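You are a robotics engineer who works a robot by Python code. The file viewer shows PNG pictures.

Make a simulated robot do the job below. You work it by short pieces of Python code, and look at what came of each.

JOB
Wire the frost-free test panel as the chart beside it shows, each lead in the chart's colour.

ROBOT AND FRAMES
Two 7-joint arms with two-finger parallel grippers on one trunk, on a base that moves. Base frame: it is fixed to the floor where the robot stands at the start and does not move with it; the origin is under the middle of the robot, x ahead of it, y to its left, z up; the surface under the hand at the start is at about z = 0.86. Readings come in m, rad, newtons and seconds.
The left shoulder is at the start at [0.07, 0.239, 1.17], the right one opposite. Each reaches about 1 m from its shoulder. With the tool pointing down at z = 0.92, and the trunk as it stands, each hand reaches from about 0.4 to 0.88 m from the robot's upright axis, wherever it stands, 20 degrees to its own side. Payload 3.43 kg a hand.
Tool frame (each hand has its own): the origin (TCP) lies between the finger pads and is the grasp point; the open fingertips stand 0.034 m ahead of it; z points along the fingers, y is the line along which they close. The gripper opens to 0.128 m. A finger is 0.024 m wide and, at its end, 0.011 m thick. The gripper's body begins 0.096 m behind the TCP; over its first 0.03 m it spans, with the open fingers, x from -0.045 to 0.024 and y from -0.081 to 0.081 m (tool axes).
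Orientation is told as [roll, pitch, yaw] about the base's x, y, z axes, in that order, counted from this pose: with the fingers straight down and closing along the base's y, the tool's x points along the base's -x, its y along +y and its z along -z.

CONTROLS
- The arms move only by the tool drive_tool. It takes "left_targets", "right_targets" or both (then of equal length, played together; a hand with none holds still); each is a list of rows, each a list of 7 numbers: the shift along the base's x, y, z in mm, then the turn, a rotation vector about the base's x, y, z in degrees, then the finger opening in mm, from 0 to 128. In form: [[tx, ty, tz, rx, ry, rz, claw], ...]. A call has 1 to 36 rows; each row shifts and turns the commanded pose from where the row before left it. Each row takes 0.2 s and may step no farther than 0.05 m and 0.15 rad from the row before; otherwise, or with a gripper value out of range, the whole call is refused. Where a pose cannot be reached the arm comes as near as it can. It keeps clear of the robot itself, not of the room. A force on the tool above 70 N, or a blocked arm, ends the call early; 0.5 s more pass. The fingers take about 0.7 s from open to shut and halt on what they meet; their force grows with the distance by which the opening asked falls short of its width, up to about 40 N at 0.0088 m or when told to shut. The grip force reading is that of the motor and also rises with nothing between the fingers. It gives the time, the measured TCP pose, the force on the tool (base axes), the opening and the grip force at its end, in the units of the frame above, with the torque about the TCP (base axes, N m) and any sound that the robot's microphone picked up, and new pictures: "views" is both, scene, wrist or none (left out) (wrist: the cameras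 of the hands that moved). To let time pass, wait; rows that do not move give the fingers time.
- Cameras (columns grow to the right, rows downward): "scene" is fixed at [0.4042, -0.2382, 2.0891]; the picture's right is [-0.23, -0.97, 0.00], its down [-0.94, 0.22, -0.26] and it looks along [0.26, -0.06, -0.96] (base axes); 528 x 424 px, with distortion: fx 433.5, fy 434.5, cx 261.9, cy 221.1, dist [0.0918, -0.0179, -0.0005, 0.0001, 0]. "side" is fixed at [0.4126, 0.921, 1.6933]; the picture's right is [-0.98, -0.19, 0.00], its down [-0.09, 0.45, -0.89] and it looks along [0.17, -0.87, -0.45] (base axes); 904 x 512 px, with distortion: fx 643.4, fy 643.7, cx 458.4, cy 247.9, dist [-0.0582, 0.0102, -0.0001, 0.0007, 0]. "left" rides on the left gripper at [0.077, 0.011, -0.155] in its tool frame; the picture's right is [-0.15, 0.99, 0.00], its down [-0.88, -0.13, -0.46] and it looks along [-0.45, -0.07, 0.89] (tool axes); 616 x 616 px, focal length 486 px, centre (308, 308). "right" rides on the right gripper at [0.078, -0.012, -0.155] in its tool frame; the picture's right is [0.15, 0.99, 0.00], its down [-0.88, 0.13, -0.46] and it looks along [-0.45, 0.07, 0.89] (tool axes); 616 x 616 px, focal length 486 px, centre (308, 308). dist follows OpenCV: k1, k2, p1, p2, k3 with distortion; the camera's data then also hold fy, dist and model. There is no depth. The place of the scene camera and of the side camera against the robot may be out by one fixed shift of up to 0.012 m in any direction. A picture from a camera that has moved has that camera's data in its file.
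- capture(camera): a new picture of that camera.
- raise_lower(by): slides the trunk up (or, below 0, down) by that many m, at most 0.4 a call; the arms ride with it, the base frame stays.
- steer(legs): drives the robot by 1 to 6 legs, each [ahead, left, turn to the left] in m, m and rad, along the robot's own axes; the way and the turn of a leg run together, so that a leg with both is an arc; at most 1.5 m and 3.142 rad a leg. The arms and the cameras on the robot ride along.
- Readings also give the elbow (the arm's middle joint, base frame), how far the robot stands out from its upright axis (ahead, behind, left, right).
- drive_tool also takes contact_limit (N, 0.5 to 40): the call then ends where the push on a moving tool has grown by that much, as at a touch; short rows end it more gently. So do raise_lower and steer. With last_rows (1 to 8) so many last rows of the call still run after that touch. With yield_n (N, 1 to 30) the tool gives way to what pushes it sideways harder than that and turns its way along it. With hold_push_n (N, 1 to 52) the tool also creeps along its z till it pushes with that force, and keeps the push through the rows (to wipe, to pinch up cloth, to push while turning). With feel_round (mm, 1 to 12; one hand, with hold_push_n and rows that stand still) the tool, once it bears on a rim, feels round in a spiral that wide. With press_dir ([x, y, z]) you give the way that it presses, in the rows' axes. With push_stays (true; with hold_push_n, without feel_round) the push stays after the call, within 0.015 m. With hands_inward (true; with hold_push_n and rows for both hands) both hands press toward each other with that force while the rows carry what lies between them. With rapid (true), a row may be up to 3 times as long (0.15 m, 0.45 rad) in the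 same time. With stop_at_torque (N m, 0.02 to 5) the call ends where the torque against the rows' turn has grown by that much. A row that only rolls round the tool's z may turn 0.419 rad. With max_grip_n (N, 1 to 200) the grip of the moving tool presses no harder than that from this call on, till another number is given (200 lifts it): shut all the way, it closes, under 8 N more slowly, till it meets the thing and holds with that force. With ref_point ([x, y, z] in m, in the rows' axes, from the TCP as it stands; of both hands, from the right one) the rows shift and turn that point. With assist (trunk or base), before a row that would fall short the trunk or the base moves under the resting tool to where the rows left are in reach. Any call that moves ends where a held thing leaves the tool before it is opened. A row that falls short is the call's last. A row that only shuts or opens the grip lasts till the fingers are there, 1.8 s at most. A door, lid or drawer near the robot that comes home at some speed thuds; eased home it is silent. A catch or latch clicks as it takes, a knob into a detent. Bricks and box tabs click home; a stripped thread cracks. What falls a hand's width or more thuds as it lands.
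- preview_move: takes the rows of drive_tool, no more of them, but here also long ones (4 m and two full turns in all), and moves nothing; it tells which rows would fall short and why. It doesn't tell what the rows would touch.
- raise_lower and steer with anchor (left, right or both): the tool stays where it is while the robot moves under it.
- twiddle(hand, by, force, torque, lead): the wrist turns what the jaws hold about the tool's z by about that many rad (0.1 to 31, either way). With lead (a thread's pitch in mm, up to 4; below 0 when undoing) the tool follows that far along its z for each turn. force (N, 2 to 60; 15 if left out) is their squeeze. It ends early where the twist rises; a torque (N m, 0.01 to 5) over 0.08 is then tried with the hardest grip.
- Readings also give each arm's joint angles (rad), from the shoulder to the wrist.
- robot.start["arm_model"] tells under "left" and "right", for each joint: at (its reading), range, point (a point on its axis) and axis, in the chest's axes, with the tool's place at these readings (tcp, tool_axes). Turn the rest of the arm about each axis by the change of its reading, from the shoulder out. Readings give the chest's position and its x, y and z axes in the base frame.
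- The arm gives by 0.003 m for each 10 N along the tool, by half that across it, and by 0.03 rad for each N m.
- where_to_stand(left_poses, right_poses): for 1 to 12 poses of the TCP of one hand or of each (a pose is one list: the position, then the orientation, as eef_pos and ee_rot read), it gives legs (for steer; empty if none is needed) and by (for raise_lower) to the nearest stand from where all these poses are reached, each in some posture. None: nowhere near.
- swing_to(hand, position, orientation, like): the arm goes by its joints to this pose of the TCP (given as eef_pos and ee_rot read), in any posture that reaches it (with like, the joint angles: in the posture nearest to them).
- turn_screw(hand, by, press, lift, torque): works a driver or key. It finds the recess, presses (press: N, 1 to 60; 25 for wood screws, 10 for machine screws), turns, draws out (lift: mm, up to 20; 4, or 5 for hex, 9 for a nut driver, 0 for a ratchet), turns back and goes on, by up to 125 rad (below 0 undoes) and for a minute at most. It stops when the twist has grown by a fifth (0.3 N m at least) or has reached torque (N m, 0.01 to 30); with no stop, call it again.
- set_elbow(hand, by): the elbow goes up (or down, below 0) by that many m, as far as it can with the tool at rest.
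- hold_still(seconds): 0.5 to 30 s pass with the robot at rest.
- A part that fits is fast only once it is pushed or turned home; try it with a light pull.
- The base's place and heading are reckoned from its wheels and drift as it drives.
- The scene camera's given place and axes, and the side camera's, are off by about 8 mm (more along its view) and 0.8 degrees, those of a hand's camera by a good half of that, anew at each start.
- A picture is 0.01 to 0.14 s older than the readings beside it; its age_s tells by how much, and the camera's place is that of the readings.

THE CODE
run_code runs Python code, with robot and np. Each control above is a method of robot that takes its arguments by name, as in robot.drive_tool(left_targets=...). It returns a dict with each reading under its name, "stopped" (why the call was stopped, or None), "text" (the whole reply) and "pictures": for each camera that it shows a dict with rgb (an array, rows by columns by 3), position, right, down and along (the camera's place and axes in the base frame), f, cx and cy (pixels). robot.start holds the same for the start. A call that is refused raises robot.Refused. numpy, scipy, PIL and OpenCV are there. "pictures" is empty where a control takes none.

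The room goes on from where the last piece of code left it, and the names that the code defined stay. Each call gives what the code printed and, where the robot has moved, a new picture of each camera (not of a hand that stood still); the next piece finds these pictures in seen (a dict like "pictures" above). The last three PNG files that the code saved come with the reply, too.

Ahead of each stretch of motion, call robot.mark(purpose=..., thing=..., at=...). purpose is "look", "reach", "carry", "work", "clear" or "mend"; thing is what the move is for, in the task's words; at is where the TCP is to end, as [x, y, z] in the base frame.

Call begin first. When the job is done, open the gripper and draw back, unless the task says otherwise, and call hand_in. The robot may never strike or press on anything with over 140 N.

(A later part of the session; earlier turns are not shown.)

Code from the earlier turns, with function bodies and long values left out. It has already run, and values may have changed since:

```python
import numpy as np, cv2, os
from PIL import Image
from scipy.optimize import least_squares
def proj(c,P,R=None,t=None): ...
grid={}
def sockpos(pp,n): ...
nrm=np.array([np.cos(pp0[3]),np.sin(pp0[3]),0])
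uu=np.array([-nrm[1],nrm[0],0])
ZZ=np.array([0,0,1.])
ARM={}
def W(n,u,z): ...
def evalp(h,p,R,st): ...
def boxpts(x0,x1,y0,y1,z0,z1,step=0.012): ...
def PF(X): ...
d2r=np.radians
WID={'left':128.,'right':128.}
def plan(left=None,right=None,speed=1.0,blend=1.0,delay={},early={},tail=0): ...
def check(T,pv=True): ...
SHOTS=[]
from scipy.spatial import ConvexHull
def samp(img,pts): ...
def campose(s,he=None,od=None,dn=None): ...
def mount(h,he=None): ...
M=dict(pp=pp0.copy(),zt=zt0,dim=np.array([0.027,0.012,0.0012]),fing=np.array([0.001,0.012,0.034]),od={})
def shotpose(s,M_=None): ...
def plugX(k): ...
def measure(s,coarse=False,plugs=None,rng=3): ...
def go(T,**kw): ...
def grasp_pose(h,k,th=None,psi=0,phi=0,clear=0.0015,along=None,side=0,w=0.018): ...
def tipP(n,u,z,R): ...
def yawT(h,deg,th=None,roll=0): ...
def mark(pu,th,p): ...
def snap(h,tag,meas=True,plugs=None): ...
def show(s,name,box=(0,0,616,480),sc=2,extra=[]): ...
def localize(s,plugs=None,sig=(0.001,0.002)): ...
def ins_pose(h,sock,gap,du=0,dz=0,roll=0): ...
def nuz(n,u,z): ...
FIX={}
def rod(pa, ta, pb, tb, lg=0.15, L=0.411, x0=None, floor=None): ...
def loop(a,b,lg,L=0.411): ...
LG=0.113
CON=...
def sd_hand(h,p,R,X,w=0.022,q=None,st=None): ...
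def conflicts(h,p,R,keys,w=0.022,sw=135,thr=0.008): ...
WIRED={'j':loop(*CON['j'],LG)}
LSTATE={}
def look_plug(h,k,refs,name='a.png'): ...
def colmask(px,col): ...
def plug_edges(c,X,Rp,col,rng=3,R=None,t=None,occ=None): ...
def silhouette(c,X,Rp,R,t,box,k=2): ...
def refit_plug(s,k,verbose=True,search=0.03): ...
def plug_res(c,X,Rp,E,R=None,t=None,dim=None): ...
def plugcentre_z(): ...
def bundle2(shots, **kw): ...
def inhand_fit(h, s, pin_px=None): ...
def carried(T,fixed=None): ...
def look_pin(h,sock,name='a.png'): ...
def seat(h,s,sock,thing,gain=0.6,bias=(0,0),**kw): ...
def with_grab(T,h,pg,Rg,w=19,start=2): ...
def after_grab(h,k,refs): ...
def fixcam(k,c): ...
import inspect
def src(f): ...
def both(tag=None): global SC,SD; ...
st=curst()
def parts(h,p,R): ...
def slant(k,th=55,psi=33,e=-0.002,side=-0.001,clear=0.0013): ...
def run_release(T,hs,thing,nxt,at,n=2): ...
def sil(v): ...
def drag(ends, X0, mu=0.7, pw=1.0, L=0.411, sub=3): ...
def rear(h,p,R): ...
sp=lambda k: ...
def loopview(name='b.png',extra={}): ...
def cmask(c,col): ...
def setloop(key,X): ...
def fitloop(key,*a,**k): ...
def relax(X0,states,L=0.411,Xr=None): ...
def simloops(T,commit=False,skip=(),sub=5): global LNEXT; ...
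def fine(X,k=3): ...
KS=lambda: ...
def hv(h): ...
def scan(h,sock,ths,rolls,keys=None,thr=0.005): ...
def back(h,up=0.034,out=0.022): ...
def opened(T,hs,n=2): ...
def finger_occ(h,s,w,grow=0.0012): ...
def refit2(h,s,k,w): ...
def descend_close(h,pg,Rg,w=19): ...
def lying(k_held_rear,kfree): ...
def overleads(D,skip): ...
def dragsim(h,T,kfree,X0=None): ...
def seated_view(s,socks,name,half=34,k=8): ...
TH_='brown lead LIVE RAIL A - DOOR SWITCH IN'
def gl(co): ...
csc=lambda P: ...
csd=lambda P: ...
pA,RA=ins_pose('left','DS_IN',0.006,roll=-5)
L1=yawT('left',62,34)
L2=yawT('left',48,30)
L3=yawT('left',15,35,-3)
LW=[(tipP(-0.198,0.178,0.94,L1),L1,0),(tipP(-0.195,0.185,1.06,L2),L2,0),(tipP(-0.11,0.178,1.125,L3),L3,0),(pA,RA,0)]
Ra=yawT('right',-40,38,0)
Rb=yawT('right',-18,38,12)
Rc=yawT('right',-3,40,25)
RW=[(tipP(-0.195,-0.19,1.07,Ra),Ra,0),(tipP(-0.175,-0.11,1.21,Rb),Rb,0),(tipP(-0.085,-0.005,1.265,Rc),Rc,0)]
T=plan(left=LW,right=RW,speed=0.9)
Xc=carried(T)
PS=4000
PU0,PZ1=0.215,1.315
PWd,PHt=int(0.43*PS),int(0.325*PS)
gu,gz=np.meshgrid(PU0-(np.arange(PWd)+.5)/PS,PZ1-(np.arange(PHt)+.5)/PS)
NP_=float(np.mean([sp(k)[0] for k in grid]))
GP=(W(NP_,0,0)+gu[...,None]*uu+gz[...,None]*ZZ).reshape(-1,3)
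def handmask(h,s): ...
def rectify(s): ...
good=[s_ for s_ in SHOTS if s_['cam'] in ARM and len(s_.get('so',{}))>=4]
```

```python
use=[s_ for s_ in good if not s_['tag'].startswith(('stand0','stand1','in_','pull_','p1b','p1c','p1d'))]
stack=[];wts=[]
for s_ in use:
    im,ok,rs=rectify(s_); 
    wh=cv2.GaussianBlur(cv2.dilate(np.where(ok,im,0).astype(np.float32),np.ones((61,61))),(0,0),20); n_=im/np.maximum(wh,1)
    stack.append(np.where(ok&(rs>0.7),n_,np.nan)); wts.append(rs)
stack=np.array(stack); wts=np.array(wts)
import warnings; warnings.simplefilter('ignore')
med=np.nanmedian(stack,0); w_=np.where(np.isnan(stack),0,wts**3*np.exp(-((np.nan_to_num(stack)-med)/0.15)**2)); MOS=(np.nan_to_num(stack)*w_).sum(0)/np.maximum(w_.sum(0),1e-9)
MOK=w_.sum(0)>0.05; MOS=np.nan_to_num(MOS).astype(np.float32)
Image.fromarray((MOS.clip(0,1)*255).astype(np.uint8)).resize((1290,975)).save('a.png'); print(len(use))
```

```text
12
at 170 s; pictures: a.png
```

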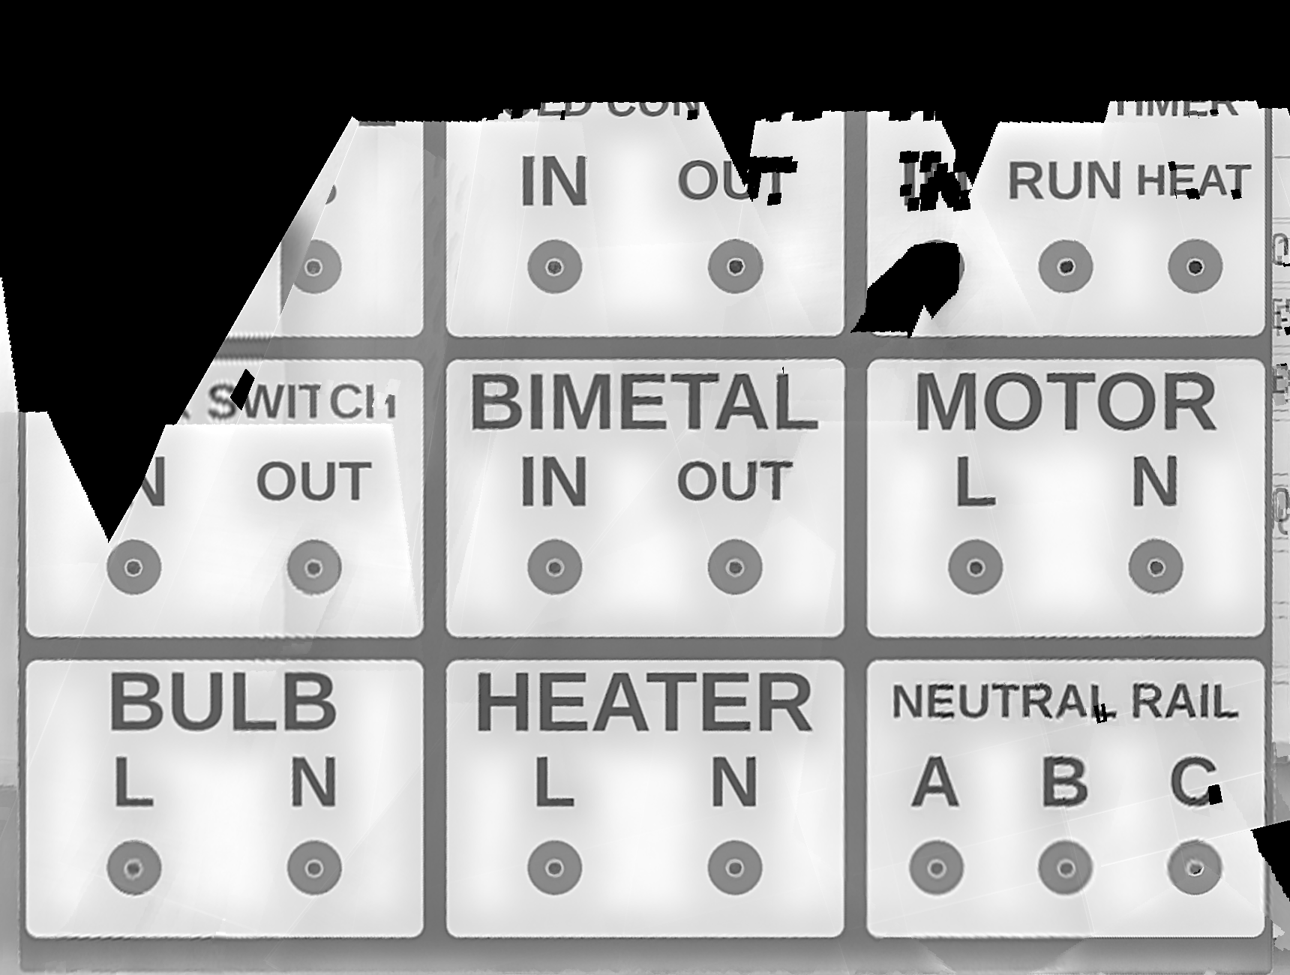

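```python
sR=snap('right','wait_LR_A',meas=False); localize(sR)
def build_mos():
    global MOS,MOK,FEAT
    stack=[];wts=[]
    for s_ in use:
        im,ok,rs=rectify(s_); wh=cv2.GaussianBlur(cv2.dilate(np.where(ok,im,0).astype(np.float32),np.ones((61,61))),(0,0),20)
        stack.append(np.where(ok&(rs>0.7),im/np.maximum(wh,1),np.nan)); wts.append(rs)
    stack=np.array(stack); wts=np.array(wts); med=np.nanmedian(stack,0); w_=np.where(np.isnan(stack),0,wts**3*np.exp(-((np.nan_to_num(stack)-med)/0.15)**2))
    MOS=np.nan_to_num((np.nan_to_num(stack)*w_).sum(0)/np.maximum(w_.sum(0),1e-9)).astype(np.float32); MOK=w_.sum(0)>0.05
    m=cv2.erode(MOK.astype(np.uint8),np.ones((61,61))); m[(np.abs(gu)>0.206)|(gz<0.999)|(gz>1.303)]=0
    for k in grid: P=sp(k); m[np.hypot(gu-P[1],gz-P[2])<0.018]=0
    FEAT=cv2.goodFeaturesToTrack(cv2.GaussianBlur(MOS,(0,0),3),400,0.04,36,mask=m,blockSize=35)[:,0].astype(int); print(len(FEAT),'features')
use.append(sR); build_mos()
def letters(s,rad=26,srch=20):
    im,ok,rs=rectify(s); R,t=shotpose(s); out=[]
    for x,y in FEAT:
        a=rad+srch
        if y<a or x<a or y+a>=PHt or x+a>=PWd or rs[y,x]<0.8: continue
        sc=cv2.matchTemplate(im[y-a:y+a+1,x-a:x+a+1],cv2.GaussianBlur(MOS,(0,0),1.5)[y-rad:y+rad+1,x-rad:x+rad+1] if False else MB[y-rad:y+rad+1,x-rad:x+rad+1],cv2.TM_CCOEFF_NORMED); j,i=np.unravel_index(sc.argmax(),sc.shape)
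        if sc[j,i]<0.93 or not(0<i<2*srch and 0<j<2*srch): continue
        X,Y=x+i-srch,y+j-srch
        if not ok[Y-rad:Y+rad+1,X-rad:X+rad+1].all(): continue
        dx=.5*(sc[j,i-1]-sc[j,i+1])/(sc[j,i-1]-2*sc[j,i]+sc[j,i+1]); dy=.5*(sc[j-1,i]-sc[j+1,i])/(sc[j-1,i]-2*sc[j,i]+sc[j+1,i])
        w3=lambda x,y:W(0,PU0-(x+.5)/PS,PZ1-(y+.5)/PS); out.append(np.r_[w3(x,y),proj(s['c'],w3(X+dx,Y+dy),R,t)])
    return np.array(out).reshape(-1,5)
MB=cv2.GaussianBlur(MOS,(0,0),1.0)
def localize(s,plugs=None,sig=(0.001,0.002)):
    s['dn']=np.zeros(6)
    for rg in(5,3,2):
        measure(s,plugs=plugs if plugs is not None else [],rng=rg); Lf=letters(s) if rg!=3 else Lf
        def f(v):
            R,t=campose(s,None,None,v); r=[v/np.r_[[sig[0]]*3,[sig[1]]*3]]
            for n,m in s['so'].items(): r.append((proj(s['c'],sockpos(M['pp'],n),R,t)-m[0])/(m[3]+0.1))
            for k,E in s['pe'].items(): r.append(plug_res(s['c'],*plugX(k),E,R,t)/(0.7*max(1,np.sqrt(len(E)/12))))
            if len(Lf): r.append(((proj(s['c'],Lf[:,:3],R,t)-Lf[:,3:])/(0.4*max(1,np.sqrt(len(Lf)/20)))).ravel())
            return np.concatenate(r)
        o=least_squares(f,s['dn'],loss='cauchy',f_scale=2,x_scale=0.001); s['dn']=o.x
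    e=np.sqrt(np.mean((proj(s['c'],Lf[:,:3],*shotpose(s))-Lf[:,3:])**2)) if len(Lf) else 0
    print(s['cam'],'localized on',list(s['so']),list(s['pe']),len(Lf),'letters (%.2f px)'%e,'dn',np.round(s['dn']*1000,1),'rms %.2f'%np.sqrt(np.mean(o.fun**2)))
sL=look_pin('left','DS_IN','a.png')
for tag,h,so in (('in_H_N','left','H_N'),('in_NR_B','right','NR_B')):
    s_=[x for x in SHOTS if x['tag']==tag][-1]; localize(s_); 
V=[(SC,*FIX['scene']),(sR['c'],*shotpose(sR))]
```

```text
right localized on ['H_L', 'DS_IN', 'BM_OUT', 'M_L', 'LR_A', 'LR_B', 'DT_RUN'] [] dn [-0.3  1.4 -0.8 -0.7  1.1  0.8] rms 0.43
141 features
left localized on ['H_L'] [] 18 letters (0.05 px) dn [-0.5  0.8 -0.3 -0.1  0.8  0.8] rms 0.21
left front edge off 1.32 px -> along 0.43 up 0.41 mm
left pin tip - socket (n,u,z) mm [-5.1   2.51 -1.92] axis yaw,pitch deg [-0.  -0.3] box [268 228 328 318]
left localized on ['H_L', 'M_L'] [] 5 letters (0.08 px) dn [-1.1  1.  -0.5  1.   0.3  0.2] rms 0.41
right localized on ['NR_C', 'M_L'] [] 13 letters (0.07 px) dn [ 1.   0.4 -0.3  0.9  0.2  0.2] rms 0.27
at 170 s; pictures: a.png
```

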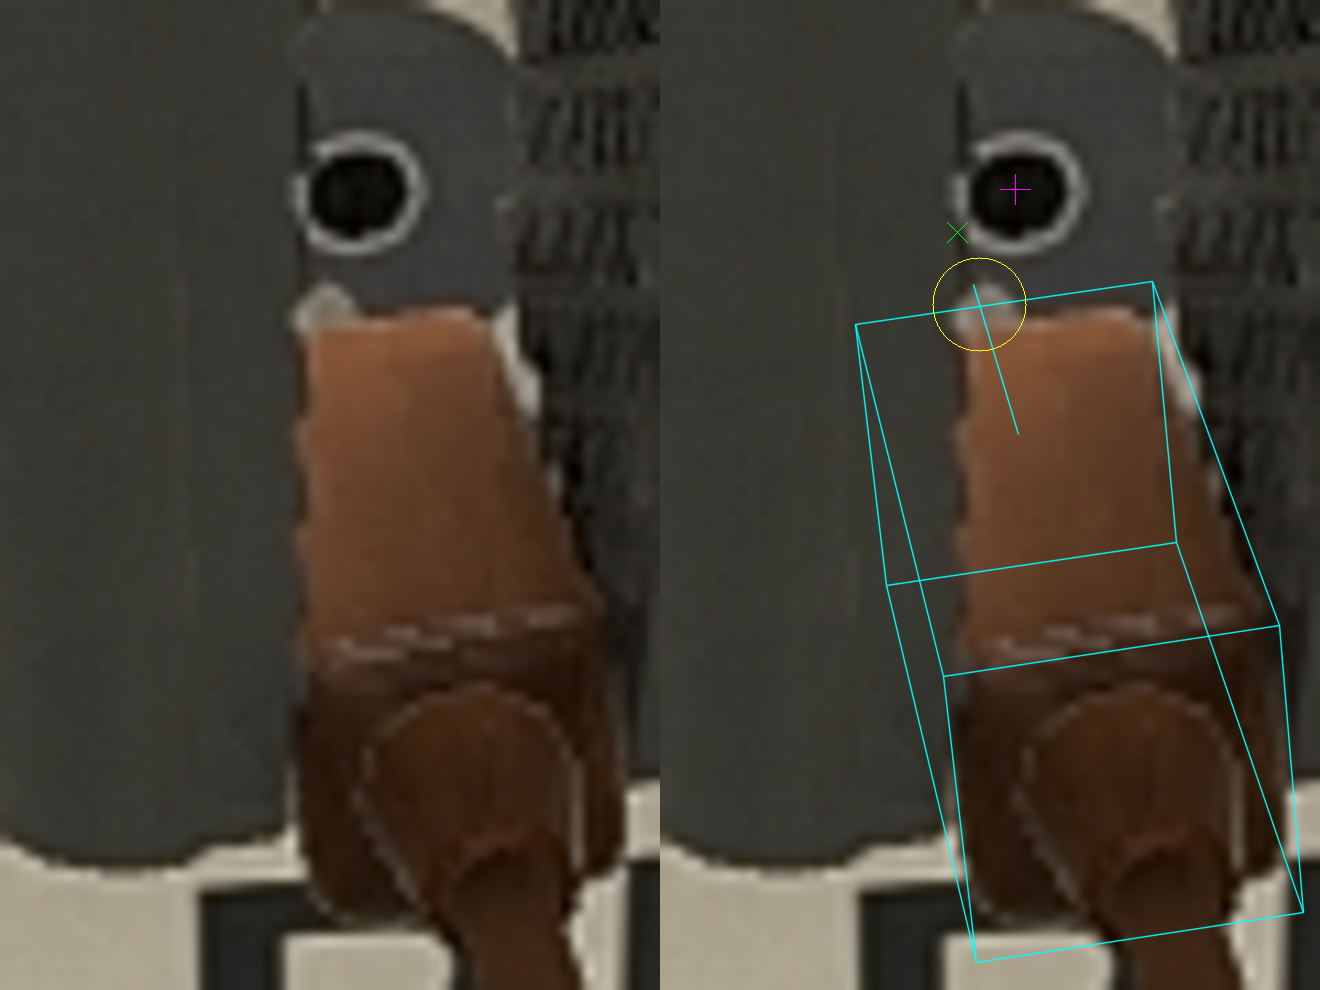

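```python
s3=seat('left',sL,'DS_IN',TH_,gain=0.72,bias=(0.1,0.3))
```

```text
left err mm(n,u,z) [-7.  -2.7  1.8] deg [0.54 0.84 0.08]
  > left joints allow a turn about the tool's z of: [1.571, -4.538]
  > heard: snap
left tip [-0.0076  0.1714  1.1293] F(n,u,z) [-15.5   3.2   0.9] w 0.0108 g 40.0 q [ 2.28  0.82 -1.93  2.17 -1.74  1.44 -1.43] el [-0.201  0.524  1.365]
t 171.9 chest z 1.169
left localized on ['H_L'] [] 23 letters (0.05 px) dn [ 0.9  1.5  0.4 -1.5  0.4  1.2] rms 0.30
depth [13.45 -0.07  0.6 ]
left err mm(n,u,z) [ 0.9 -3.   2.1] deg [ 0.09 -0.2   0.18]
  > left joints allow a turn about the tool's z of: [1.571, -4.363]
left tip [-0.017   0.1714  1.1293] F(n,u,z) [ 3.9  0.8 -1.3] w 0.0108 g 40.0 q [ 2.29  0.82 -1.93  2.2  -1.76  1.44 -1.4 ] el [-0.2    0.527  1.364]
t 172.8 chest z 1.1688
left localized on ['H_L'] [] 21 letters (0.07 px) dn [-0.   1.3 -0.1  0.2  0.7 -2. ] rms 0.29
depth after pull [13.38 -0.02  0.73]
at 173 s; pictures: scene, left, side
```

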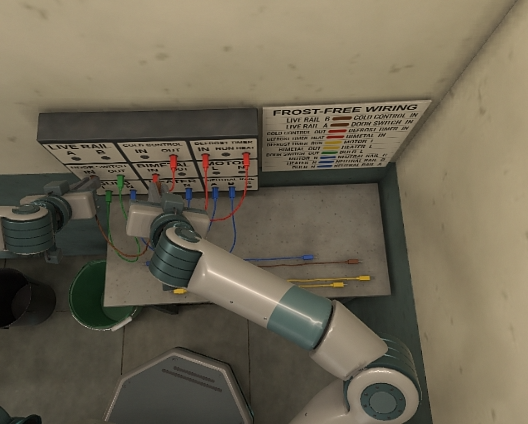

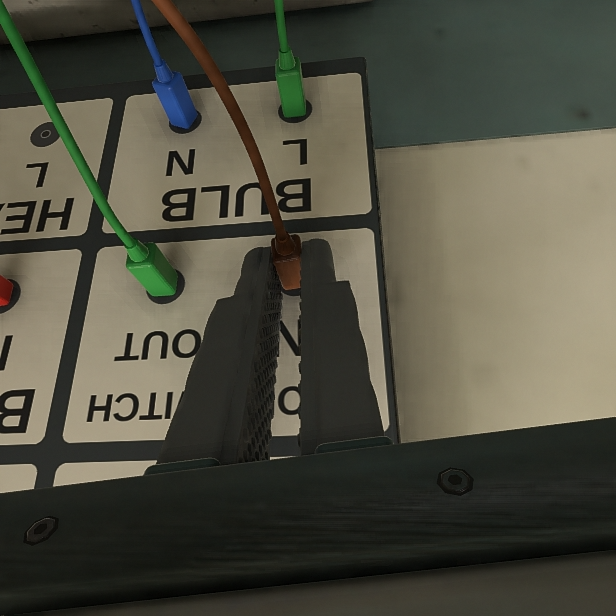

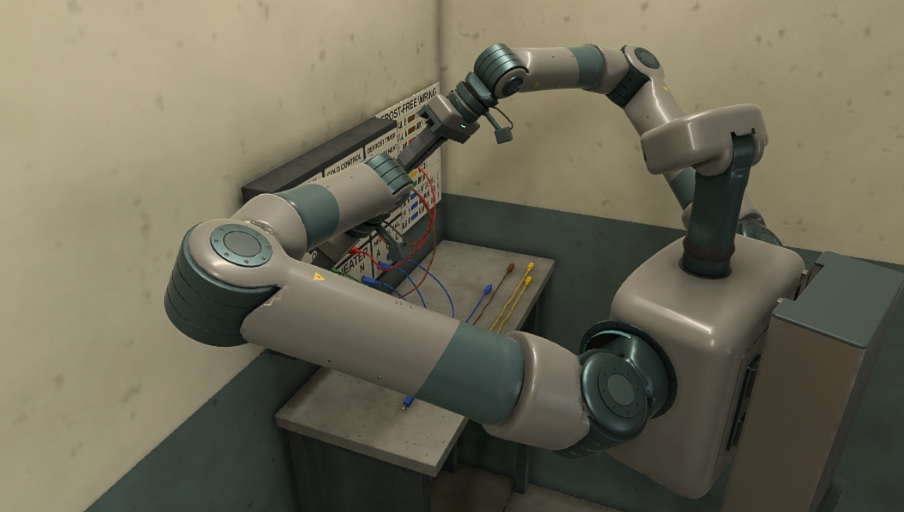

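```python
WID['left']=24
pB,RB=ins_pose('right','LR_A',0.006,roll=25)
L1=yawT('left',5,36,0); L2=yawT('left',22,33,5)
LW=[back('left',0.03,0.025),(tipP(-0.065,0.25,1.15,L1),L1,24),(tipP(-0.075,0.335,1.06,L2),L2,26)]
RW=[(tipP(-0.06,0.11,1.25,RB),RB,0),(pB,RB,0)]
T=opened(plan(left=LW,right=RW,speed=0.8,delay={'right':3},early={'left':2}),ARM); check(T); simloops(T); Xc=carried(T,{'left':'DS_IN'})
for i in (0,5,8,11,len(T['left'])-1):
    TT={h:[T[h][min(i,len(T[h])-1)]] for h in T}; Xi=rod(sockpos(M['pp'],'DS_IN')-0.028*nrm,-nrm,*rear('right',*TT['right'][0][:2]),LG); print(i,{k:int(v.min()*1000) for k,v in sd_hand('left',*TT['left'][0][:2],fine(Xi)[4:]).items()})
```

```text
left rows 13 {'h_panel': 27} jointmargin 0.13 (j4) qend [ 2.32  1.01 -2.09  2.38 -1.7   1.72 -1.18]
right rows 13 {'h_panel': 48} jointmargin 0.45 (j2) qend [ 2.15  0.05 -1.59  1.62 -1.61  0.99 -1.58]
arm-arm min 53 mm at row 13; tips apart max 0.284
preview: every row is in reach
 carried cable: height over table [248, 248, 248, 248, 248, 248, 246, 241, 237, 233, 229, 226, 225, 224] max chord 0.230 {}
0 {'fing': 23, 'body': 104, 'box': 127, 'cam': 125, 'wrist': 146}
5 {'fing': 31, 'body': 139, 'box': 163, 'cam': 175, 'wrist': 185}
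8 {'fing': 94, 'body': 107, 'box': 147, 'cam': 168, 'wrist': 167}
11 {'fing': 118, 'body': 80, 'box': 130, 'cam': 120, 'wrist': 98}
13 {'fing': 112, 'body': 52, 'box': 104, 'cam': 99, 'wrist': 78}
at 173 s; pictures: scene, side
```

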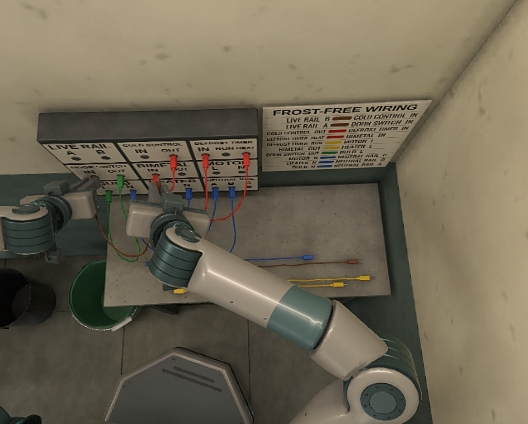

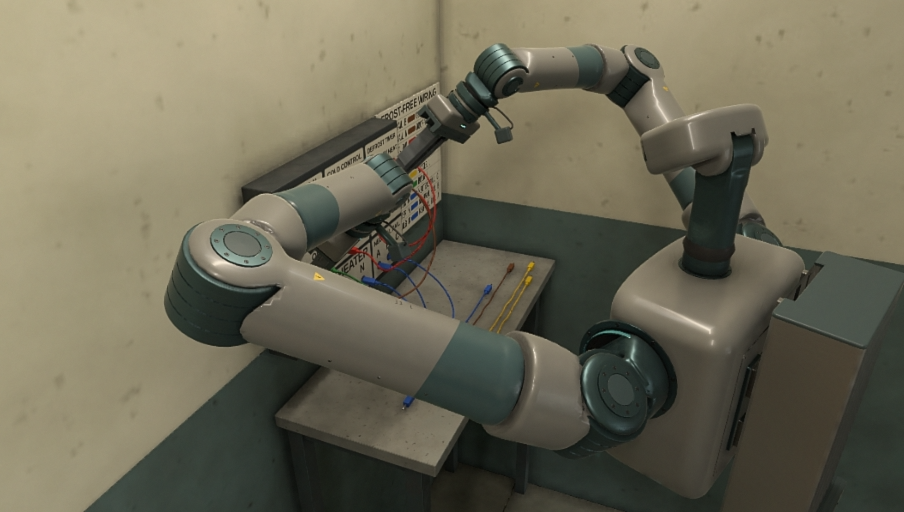

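```python
r=run_release(T,['left'],TH_,('carry',TH_),pB)
sR=look_pin('right','LR_A','a.png')
```

```text
left err mm(n,u,z) [-1.4 -2.2  1.1] deg [0.07 0.06 0.03]
  > left joints allow a turn about the tool's z of: [1.571, -4.363]
left tip [-0.0158  0.1705  1.1302] F(n,u,z) [-0.2  0.3 -0.3] w 0.0247 g 0.0 q [ 2.29  0.82 -1.93  2.2  -1.76  1.45 -1.4 ] el [-0.201  0.528  1.369]
t 174.1 chest z 1.1684
left err mm(n,u,z) [-1.  -2.3  1.1] deg [ 0.1   0.39 -0.25]
right err mm(n,u,z) [-2.5 -2.9  0.1] deg [0.09 0.15 0.12]
  > left joints allow a turn about the tool's z of: [1.745, -4.189]
  > right joints allow a turn about the tool's z of: [4.538, -1.396]
left tip [-0.075  0.335  1.06 ] F(n,u,z) [ 0.7  0.4 -0.5] w 0.0247 g 0.0 q [ 2.33  1.   -2.08  2.39 -1.68  1.72 -1.18] el [-0.231  0.594  1.332]
right tip [-0.0356  0.1683  1.2304] F(n,u,z) [ 0.5 -0.   0.2] w 0.011 g 39.7 q [ 2.16  0.06 -1.58  1.63 -1.61  1.   -1.58] el [-0.361 -0.228  1.407]
t 176.7 chest z 1.1676
right localized on ['LR_B'] [] 20 letters (0.08 px) dn [-0.1  1.   0.2  0.   0.3  0.6] rms 0.24
right front edge off 0.51 px -> along 0.16 up 0.16 mm
right pin tip - socket (n,u,z) mm [-7.78 -1.8  -0.19] axis yaw,pitch deg [ 0.2 -0.1] box [269 215 329 305]
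at 177 s; pictures: scene, right, left, side, a.png
```

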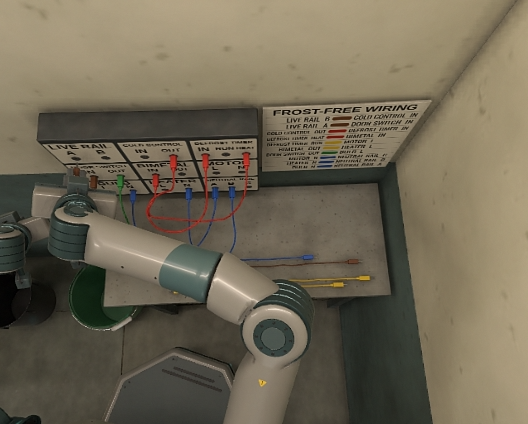

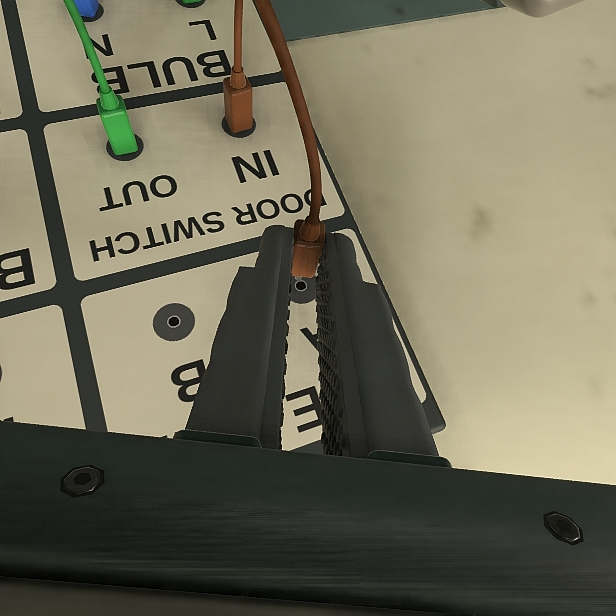

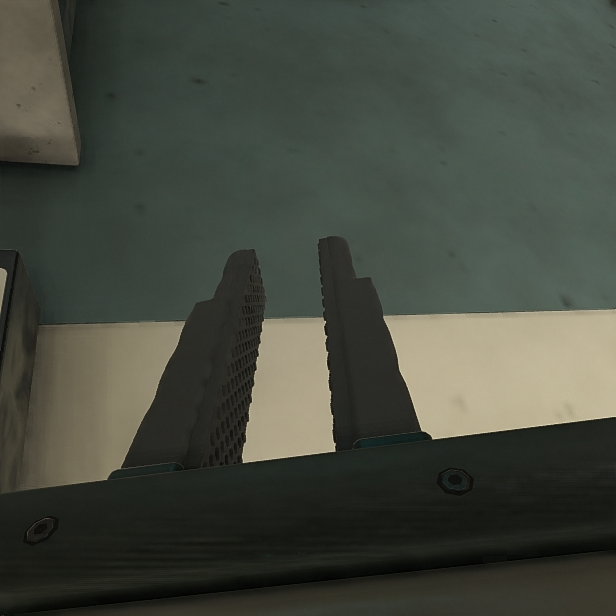

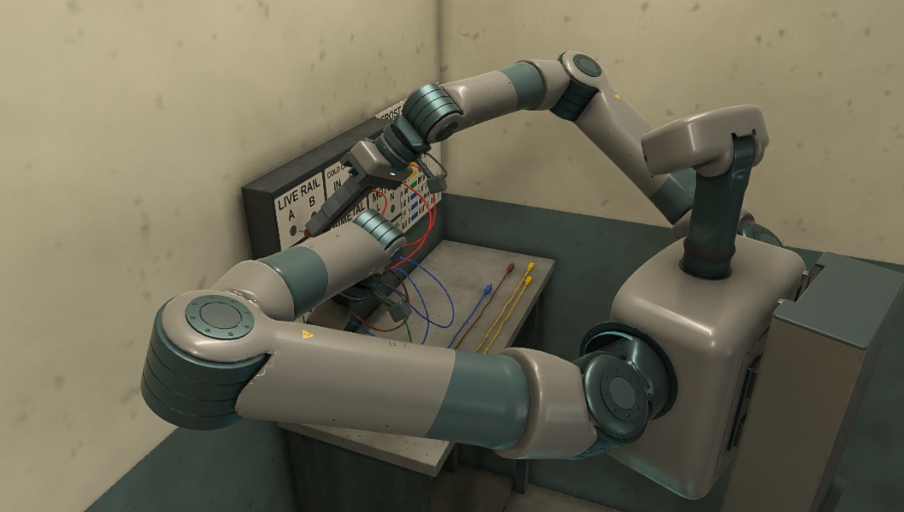

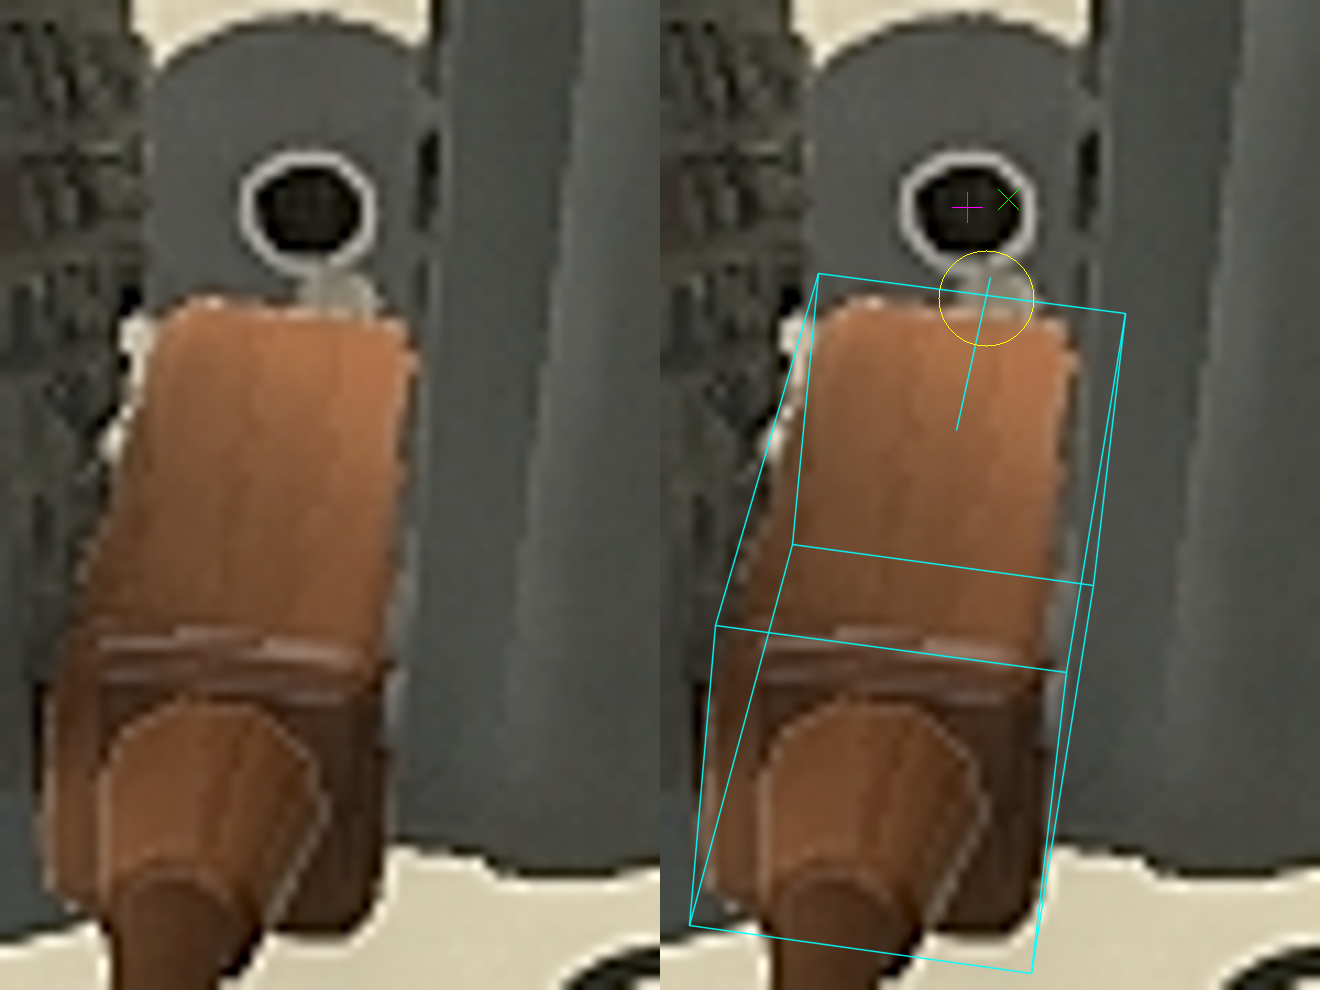

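```python
s3=seat('right',sR,'LR_A',TH_,gain=0.7,bias=(0.3,0.2))
```

```text
right err mm(n,u,z) [-4.8 -0.7  0.6] deg [-0.21  0.37  0.74]
  > right joints allow a turn about the tool's z of: [4.712, -1.222]
  > heard: snap
right tip [-0.0096  0.1679  1.2305] F(n,u,z) [-12.3   0.7   2.6] w 0.011 g 40.2 q [ 2.13  0.03 -1.58  1.54 -1.58  1.   -1.67] el [-0.352 -0.219  1.395]
t 179.3 chest z 1.1682
right localized on ['LR_B'] [] 15 letters (0.08 px) dn [ 1.1  1.5 -0.8  1.4 -1.5  0.3] rms 0.40
depth [14.86  0.43 -0.25]
right err mm(n,u,z) [ 2.3 -0.1 -0. ] deg [-0.25 -0.34  0.35]
  > right joints allow a turn about the tool's z of: [4.712, -1.222]
right tip [-0.0176  0.1679  1.2305] F(n,u,z) [4.5 3.3 3.9] w 0.011 g 40.6 q [ 2.14  0.04 -1.59  1.57 -1.61  0.99 -1.63] el [-0.354 -0.222  1.399]
t 180.2 chest z 1.1683
right localized on ['LR_B'] [] 16 letters (0.09 px) dn [0.4 1.9 0.2 0.4 0.5 0.4] rms 0.38
depth after pull [14.53  0.34 -0.11]
at 180 s; pictures: scene, right, side
```

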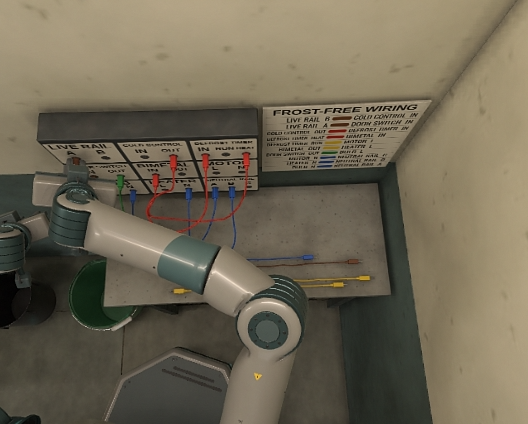

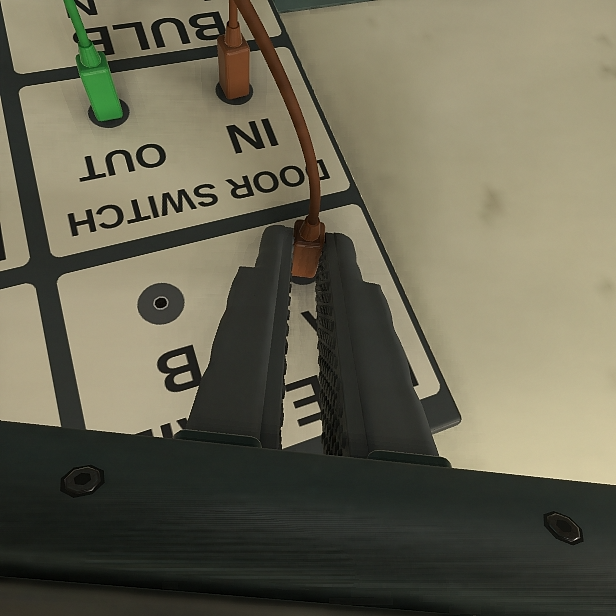

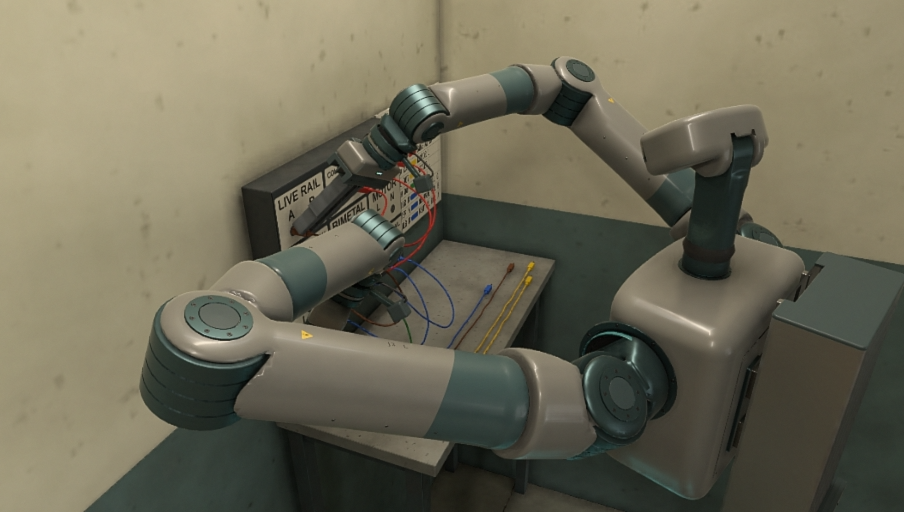

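```python
setloop('h',loop(*CON['h'],LG)); print(np.round(PF(WIRED['h'])[::2],3).tolist())
sw_=[x for x in SHOTS if x['tag']=='wait_LR_A'][-1]; both(); V=[(SC,*FIX['scene']),(SD,*FIX['side']),(sw_['c'],*shotpose(sw_))]
fitloop('g',V,maxd=0.007,wb=0.6); fitloop('j',V,maxd=0.007,wb=0.6)
for k in 'gj': print(k,np.round(PF(WIRED[k])[::2],3).tolist())
scan('left','M_N',(32,42),(-30,-15,0,30,50)); scan('right','M_N',(34,45),(-15,0,30,45,60)); scan('right','NR_C',(34,42),(0,15,30)); scan('left','NR_C',(32,42),(0,15,30))
for th,psi in ((32,15),(32,25),(40,25)):
    p,R=grasp_pose('left','blue3_L',d2r(th),psi); print('L',th,psi,np.round(evalp('left',p,R,st)[0],2),conflicts('left',p,R,KS(),thr=0.012))
for th,psi in ((34,0),(34,8),(40,8),(40,14)):
    p,R=grasp_pose('right','blue3_R',d2r(th),psi); print('R',th,psi,np.round(evalp('right',p,R,st),2),conflicts('right',p,R,KS(),thr=0.012))
```

```text
[[-0.028, 0.17, 1.126], [-0.067, 0.17, 1.115], [-0.105, 0.17, 1.098], [-0.145, 0.17, 1.089], [-0.182, 0.17, 1.105], [-0.196, 0.17, 1.142], [-0.181, 0.17, 1.18], [-0.149, 0.17, 1.205], [-0.11, 0.17, 1.218], [-0.069, 0.17, 1.224], [-0.028, 0.17, 1.226]]
g moved up to 8 mm; out to n -0.115, low z 1.096, u -0.183..0.047
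j moved up to 10 mm; out to n -0.146, low z 1.152, u -0.098..0.040
g [[-0.028, 0.03, 1.126], [-0.067, 0.039, 1.122], [-0.098, 0.038, 1.103], [-0.098, -0.003, 1.097], [-0.105, -0.044, 1.097], [-0.111, -0.083, 1.108], [-0.115, -0.118, 1.128], [-0.107, -0.151, 1.152], [-0.074, -0.172, 1.161], [-0.05, -0.182, 1.192], [-0.028, -0.183, 1.226]]
j [[-0.028, -0.03, 1.226], [-0.065, -0.029, 1.214], [-0.069, 0.002, 1.188], [-0.084, 0.034, 1.168], [-0.121, 0.032, 1.155], [-0.143, -0.001, 1.153], [-0.146, -0.041, 1.163], [-0.133, -0.076, 1.18], [-0.103, -0.096, 1.199], [-0.068, -0.097, 1.22], [-0.028, -0.098, 1.226]]
M_N l 32 -30 [0.68] j:body-2
M_N l 32 -15 [0.54] g:fing-1
M_N l 32 0 [0.39] g:fing-10
M_N l 32 30 [0.05] g:fing-3
M_N l 32 50 [-1] unreach
M_N l 42 -30 [0.64] j:body-10 g:fing2
M_N l 42 -15 [0.52] j:body0 g:fing-4
M_N l 42 0 [0.39] g:fing-10
M_N l 42 30 [0.12] g:fing-8
M_N l 42 50 [-0.06] 
M_N r 34 -15 [0.69 0.19] g:fing-1
M_N r 34 0 [0.76 0.16] g:fing-10
M_N r 34 30 [0.67 0.11] g:fing-5
M_N r 34 45 [0.59 0.09] g:fing4
M_N r 34 60 [0.41 0.08] 
M_N r 45 -15 [0.64 0.17] j:body0 g:fing-5
M_N r 45 0 [0.66 0.14] g:fing-9
M_N r 45 30 [0.71 0.09] g:fing-8
M_N r 45 45 [0.73 0.08] g:fing1
M_N r 45 60 [0.76 0.07] 
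NR_C r 34 0 [0.75 0.14] g:body-23
NR_C r 34 15 [0.77 0.12] g:body-9
NR_C r 34 30 [0.65 0.1 ] 
NR_C r 42 0 [0.64 0.13] g:body-16
NR_C r 42 15 [0.67 0.1 ] g:body-3
NR_C r 42 30 [0.71 0.09] 
NR_C l 32 0 [0.39] g:body-23
NR_C l 32 15 [0.23] g:body-11
NR_C l 32 30 [0.04] 
NR_C l 42 0 [0.38] g:body-16
NR_C l 42 15 [0.24] g:body-3
NR_C l 42 30 [0.1] 
L 32 15 0.43 j:arm7 a:fing-3 b:body8
L 32 25 0.43 a:fing3
L 40 25 0.35 a:body1 b:body8
R 34 0 [0.44 0.14] 
R 34 8 [0.46 0.13] 
R 40 8 [0.39 0.14] 
R 40 14 [0.4  0.13]
at 180 s; pictures: none, as the robot has not moved
```

```python
WID['right']=24
pgR,RgR=grasp_pose('right','blue3_R',d2r(36),7); phR=pgR+nuz(0,0,0.02)
pgL,RgL=grasp_pose('left','blue3_L',d2r(32),24); phL=pgL+nuz(-0.006,0,0.018)
R1=yawT('right',-12,38,12); R2=yawT('right',-45,36,0); R3=yawT('right',-72,36,0)
RW=[back('right',0.03,0.025),(tipP(-0.12,0.03,1.28,R1),R1,24),(tipP(-0.17,-0.24,1.19,R2),R2,22),(tipP(-0.175,-0.345,0.99,R3),R3,22),(phR,RgR,22)]
L1=yawT('left',50,30); L2=yawT('left',64,30); L3=yawT('left',66,32)
LW=[(tipP(-0.18,0.31,1.0,L1),L1,28),(tipP(-0.22,0.20,0.925,L2),L2,30),(tipP(-0.205,0.11,0.895,L3),L3,30),(phL,RgL,30)]
T=opened(plan(left=LW,right=RW,delay={'left':6}),ARM); check(T); simloops(T)
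T2={'left':T['left']+[(pgL,RgL,26)],'right':T['right']+[(pgR,RgR,19)]}; check(T2,False)
```

```text
left rows 22 {'h_table': 48} jointmargin 0.00 (j4) qend [ 1.86  0.19 -2.08  1.96 -1.44  1.61  0.02]
right rows 22 {'h_panel': 29, 'h_table': 48} jointmargin 0.36 (j3) qend [ 1.88  0.43 -2.21  1.81 -1.83  1.49 -0.69]
arm-arm min 47 mm at row 22; tips apart max 0.567
preview: left hand would fall short: row 13 (row 13: joint 4 at its end (1 is at the shoulder); short by 0.009 m and 0.035 rad; another posture of the arm reaches the last pose; with assist the robot looks for a place from which the rows are in reach)
 loop e min gap 18 mm, max push 0 mm, end [0. 0. 0.] 
 loop a min gap 3 mm, max push 0 mm, end [0. 0. 0.] 
 loop h min gap 0 mm, max push 22 mm, end [  5.  10. -16.] 15:l.body/0 16:l.body/17 19:l.arm/0 20:l.arm/3 21:l.arm/10 22:l.arm/17
left rows 23 {'h_table': 30} jointmargin 0.00 (j4) qend [ 1.83  0.19 -2.1   1.94 -1.47  1.6   0.01]
right rows 23 {'h_panel': 29, 'h_table': 28} jointmargin 0.35 (j3) qend [ 1.85  0.43 -2.22  1.8  -1.86  1.48 -0.67]
arm-arm min 43 mm at row 23; tips apart max 0.567
at 180 s; pictures: scene, side
```

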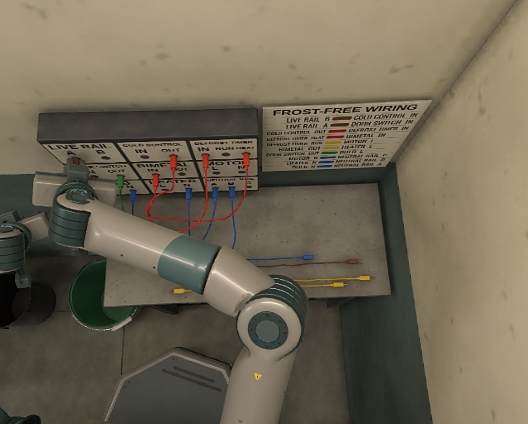

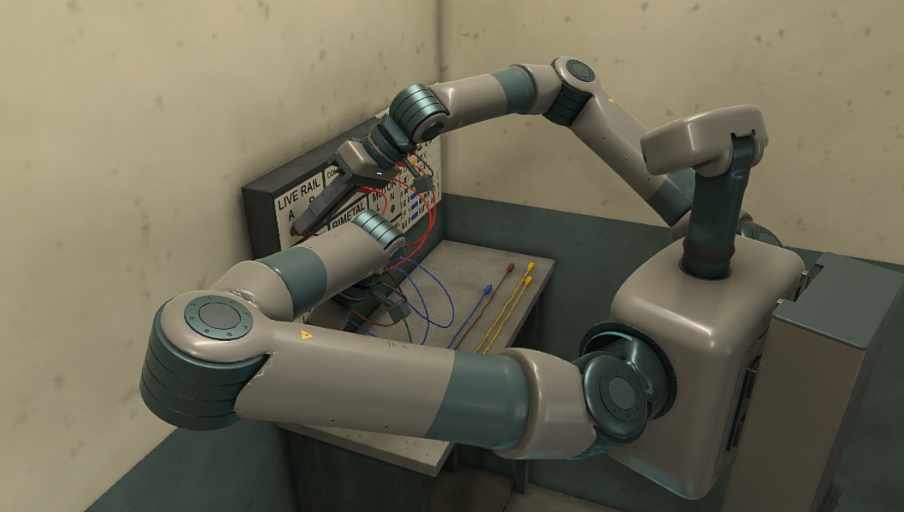

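```python
for wps in ([(-0.15,0.35,0.97,52,30),(-0.19,0.27,0.915,68,30),(-0.21,0.15,0.895,68,32)],[(-0.145,0.36,0.97,55,32),(-0.185,0.28,0.915,68,33),(-0.205,0.15,0.895,66,33)],[(-0.155,0.36,0.98,60,32),(-0.195,0.28,0.92,72,33),(-0.21,0.15,0.895,68,33)]):
    LW=[(tipP(*w_[:3],yawT('left',w_[3],w_[4])),yawT('left',w_[3],w_[4]),30) for w_ in wps]+[(phL,RgL,30)]
    T=opened(plan(left=LW,right=RW,delay={'left':6}),ARM); check(T,False); simloops(T)
```

```text
left rows 22 {'h_table': 48} jointmargin 0.02 (j4) qend [ 1.83  0.21 -2.04  1.96 -1.46  1.66  0.02]
right rows 22 {'h_panel': 29, 'h_table': 48} jointmargin 0.36 (j3) qend [ 1.88  0.43 -2.21  1.81 -1.83  1.49 -0.69]
arm-arm min 47 mm at row 22; tips apart max 0.615
 loop e min gap 0 mm, max push 1 mm, end [ 1. -0. -1.] 19:l.body/0
 loop a min gap 3 mm, max push 0 mm, end [0. 0. 0.] 
 loop h min gap 0 mm, max push 29 mm, end [  9.  13. -26.] 15:l.wrist/2 16:l.wrist/9 17:l.arm/9 18:l.arm/18 19:l.arm/21 20:l.arm/24 21:l.arm/27 22:l.arm/29
left rows 22 {'h_table': 48} jointmargin 0.04 (j4) qend [ 1.82  0.21 -2.03  1.96 -1.46  1.67  0.02]
right rows 22 {'h_panel': 29, 'h_table': 48} jointmargin 0.36 (j3) qend [ 1.88  0.43 -2.21  1.81 -1.83  1.49 -0.69]
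arm-arm min 47 mm at row 22; tips apart max 0.626
 loop e min gap 0 mm, max push 2 mm, end [ 1. -1. -1.] 18:l.body/0 19:l.body/0
 loop a min gap 3 mm, max push 0 mm, end [0. 0. 0.] 
 loop h min gap -1 mm, max push 32 mm, end [ 10.  13. -28.] 15:l.wrist/2 16:l.wrist/15 17:l.arm/13 18:l.arm/21 19:l.arm/24 20:l.arm/26 21:l.arm/29 22:l.arm/32
left rows 22 {'h_table': 48} jointmargin 0.05 (j4) qend [ 1.83  0.21 -2.04  1.96 -1.46  1.66  0.02]
right rows 22 {'h_panel': 29, 'h_table': 48} jointmargin 0.36 (j3) qend [ 1.88  0.43 -2.21  1.81 -1.83  1.49 -0.69]
arm-arm min 47 mm at row 22; tips apart max 0.628
 loop e min gap 2 mm, max push 0 mm, end [-0. -0.  0.] 19:l.body/0
 loop a min gap 3 mm, max push 0 mm, end [0. 0. 0.] 
 loop h min gap -1 mm, max push 29 mm, end [  9.  13. -25.] 15:l.wrist/0 16:l.wrist/9 17:l.arm/7 18:l.arm/17 19:l.arm/21 20:l.arm/23 21:l.arm/26 22:l.arm/28
at 180 s; pictures: none, as the robot has not moved
```

```python
for wps in ([(-0.19,0.28,1.12,35,16),(-0.228,0.13,1.07,52,20),(-0.215,0.09,0.91,65,30)],[(-0.20,0.27,1.11,42,18),(-0.225,0.13,1.03,58,24),(-0.21,0.095,0.905,66,31)]):
    LW=[(tipP(*w_[:3],yawT('left',w_[3],w_[4])),yawT('left',w_[3],w_[4]),30) for w_ in wps]+[(phL,RgL,30)]
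    T=opened(plan(left=LW,right=RW,delay={'left':6}),ARM); check(T); simloops(T)
```

```text
left rows 22 {'h_table': 48} jointmargin 0.14 (j4) qend [ 2.    0.1  -2.25  1.96 -1.34  1.41 -0.02]
right rows 22 {'h_panel': 29, 'h_table': 48} jointmargin 0.36 (j3) qend [ 1.88  0.43 -2.21  1.81 -1.83  1.49 -0.69]
arm-arm min 47 mm at row 22; tips apart max 0.466
preview: every row is in reach
 loop e min gap 16 mm, max push 0 mm, end [0. 0. 0.] 
 loop a min gap 3 mm, max push 0 mm, end [0. 0. 0.] 
 loop h min gap 0 mm, max push 4 mm, end [ 3. -3. -1.] 14:l.fing/2 15:l.fing/4
left rows 22 {'h_table': 48} jointmargin 0.13 (j4) qend [ 1.98  0.12 -2.22  1.96 -1.36  1.45 -0.01]
right rows 22 {'h_panel': 29, 'h_table': 48} jointmargin 0.36 (j3) qend [ 1.88  0.43 -2.21  1.81 -1.83  1.49 -0.69]
arm-arm min 47 mm at row 22; tips apart max 0.480
preview: every row is in reach
 loop e min gap 14 mm, max push 0 mm, end [0. 0. 0.] 
 loop a min gap 3 mm, max push 0 mm, end [0. 0. 0.] 
 loop h min gap 3 mm, max push 0 mm, end [0. 0. 0.]
at 180 s; pictures: scene, side
```

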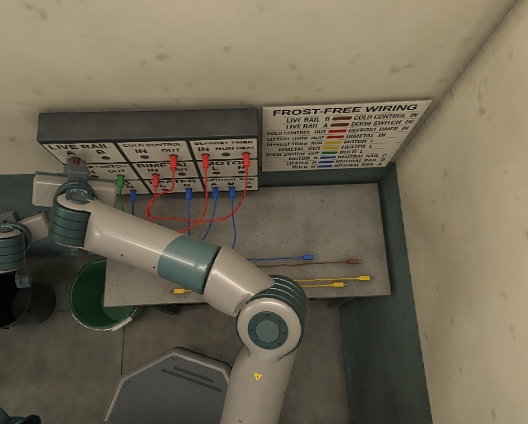

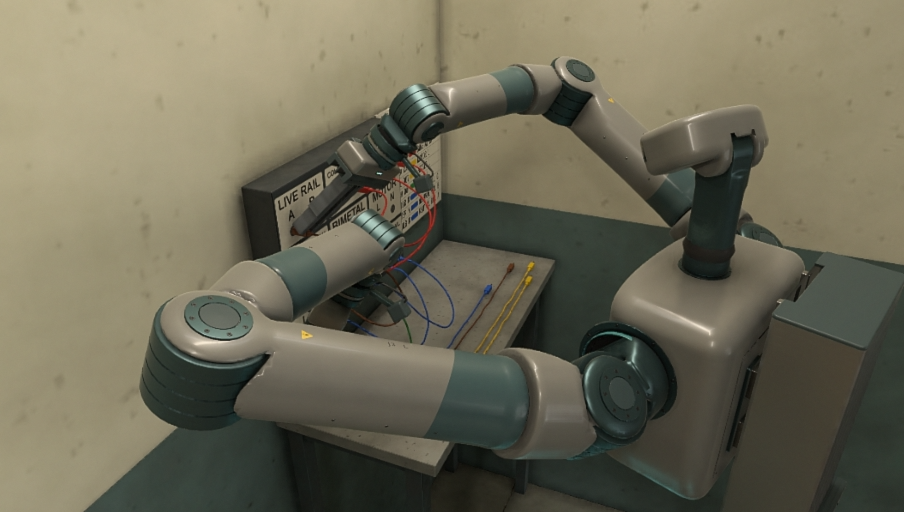

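```python
TC='blue lead MOTOR N - NEUTRAL RAIL C'
r=run_release(T,['right'],TH_,('reach',TC),phR); LSTATE.clear()
sR=look_plug('right','blue3_R',['brown1_R','yel2_R','yel1_R'],'a.png'); sL=look_plug('left','blue3_L',[],None); refit2('left',sL,'blue3_L',0.03); show(sL,'b.png',(108,0,508,320),2.5)
```

```text
right err mm(n,u,z) [ 1.3 -0.7  0.5] deg [-0.03  0.27 -0.04]
  > right joints allow a turn about the tool's z of: [4.712, -1.222]
right tip [-0.0167  0.1684  1.23  ] F(n,u,z) [0.7 1.1 0.5] w 0.0247 g 0.0 q [ 2.13  0.03 -1.59  1.56 -1.61  0.99 -1.64] el [-0.351 -0.22   1.4  ]
t 181.8 chest z 1.1686
left err mm(n,u,z) [-1.6 -1.7  2.3] deg [0.13 0.33 0.01]
right err mm(n,u,z) [-1.  -1.4  0.5] deg [ 0.95  0.27 -0.25]
  > left joints allow a turn about the tool's z of: [2.967, -3.142]
  > right joints allow a turn about the tool's z of: [3.84, -2.269]
left tip [-0.1644  0.0971  0.8846] F(n,u,z) [-0.2 -0.4  0.4] w 0.0301 g 0.1 q [ 1.99  0.12 -2.22  1.98 -1.35  1.45 -0.  ] el [-0.148  0.222  1.326]
right tip [-0.1578 -0.3421  0.8873] F(n,u,z) [ 0.2 -0.1  0.1] w 0.0227 g 0.2 q [ 1.89  0.44 -2.19  1.82 -1.82  1.5  -0.69] el [-0.394 -0.395  1.275]
t 187.1 chest z 1.168
right localized on [] ['yel2_R', 'yel1_R'] 0 letters (0.00 px) dn [ 0.2 -0.5 -0.9  0.5 -0.5 -1.8] rms 1.20
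blue3_R moved n,u mm [ 0.2 -1. ] yaw to table 1.1 pts 60 rms 0.4 at [-0.1576 -0.3435]
left localized on [] [] 0 letters (0.00 px) dn [0. 0. 0. 0. 0. 0.] rms 0.00
blue3_L moved n,u mm [-0.3 -0.2] yaw to table -0.2 pts 56 rms 0.12 at [-0.1587  0.0977]
blue3_L refit n,u mm [-0. -0.] yaw -0.2 pts 56 rms 0.12 at [-0.1587  0.0976]
at 187 s; pictures: scene, right, left, side, a.png, b.png
```

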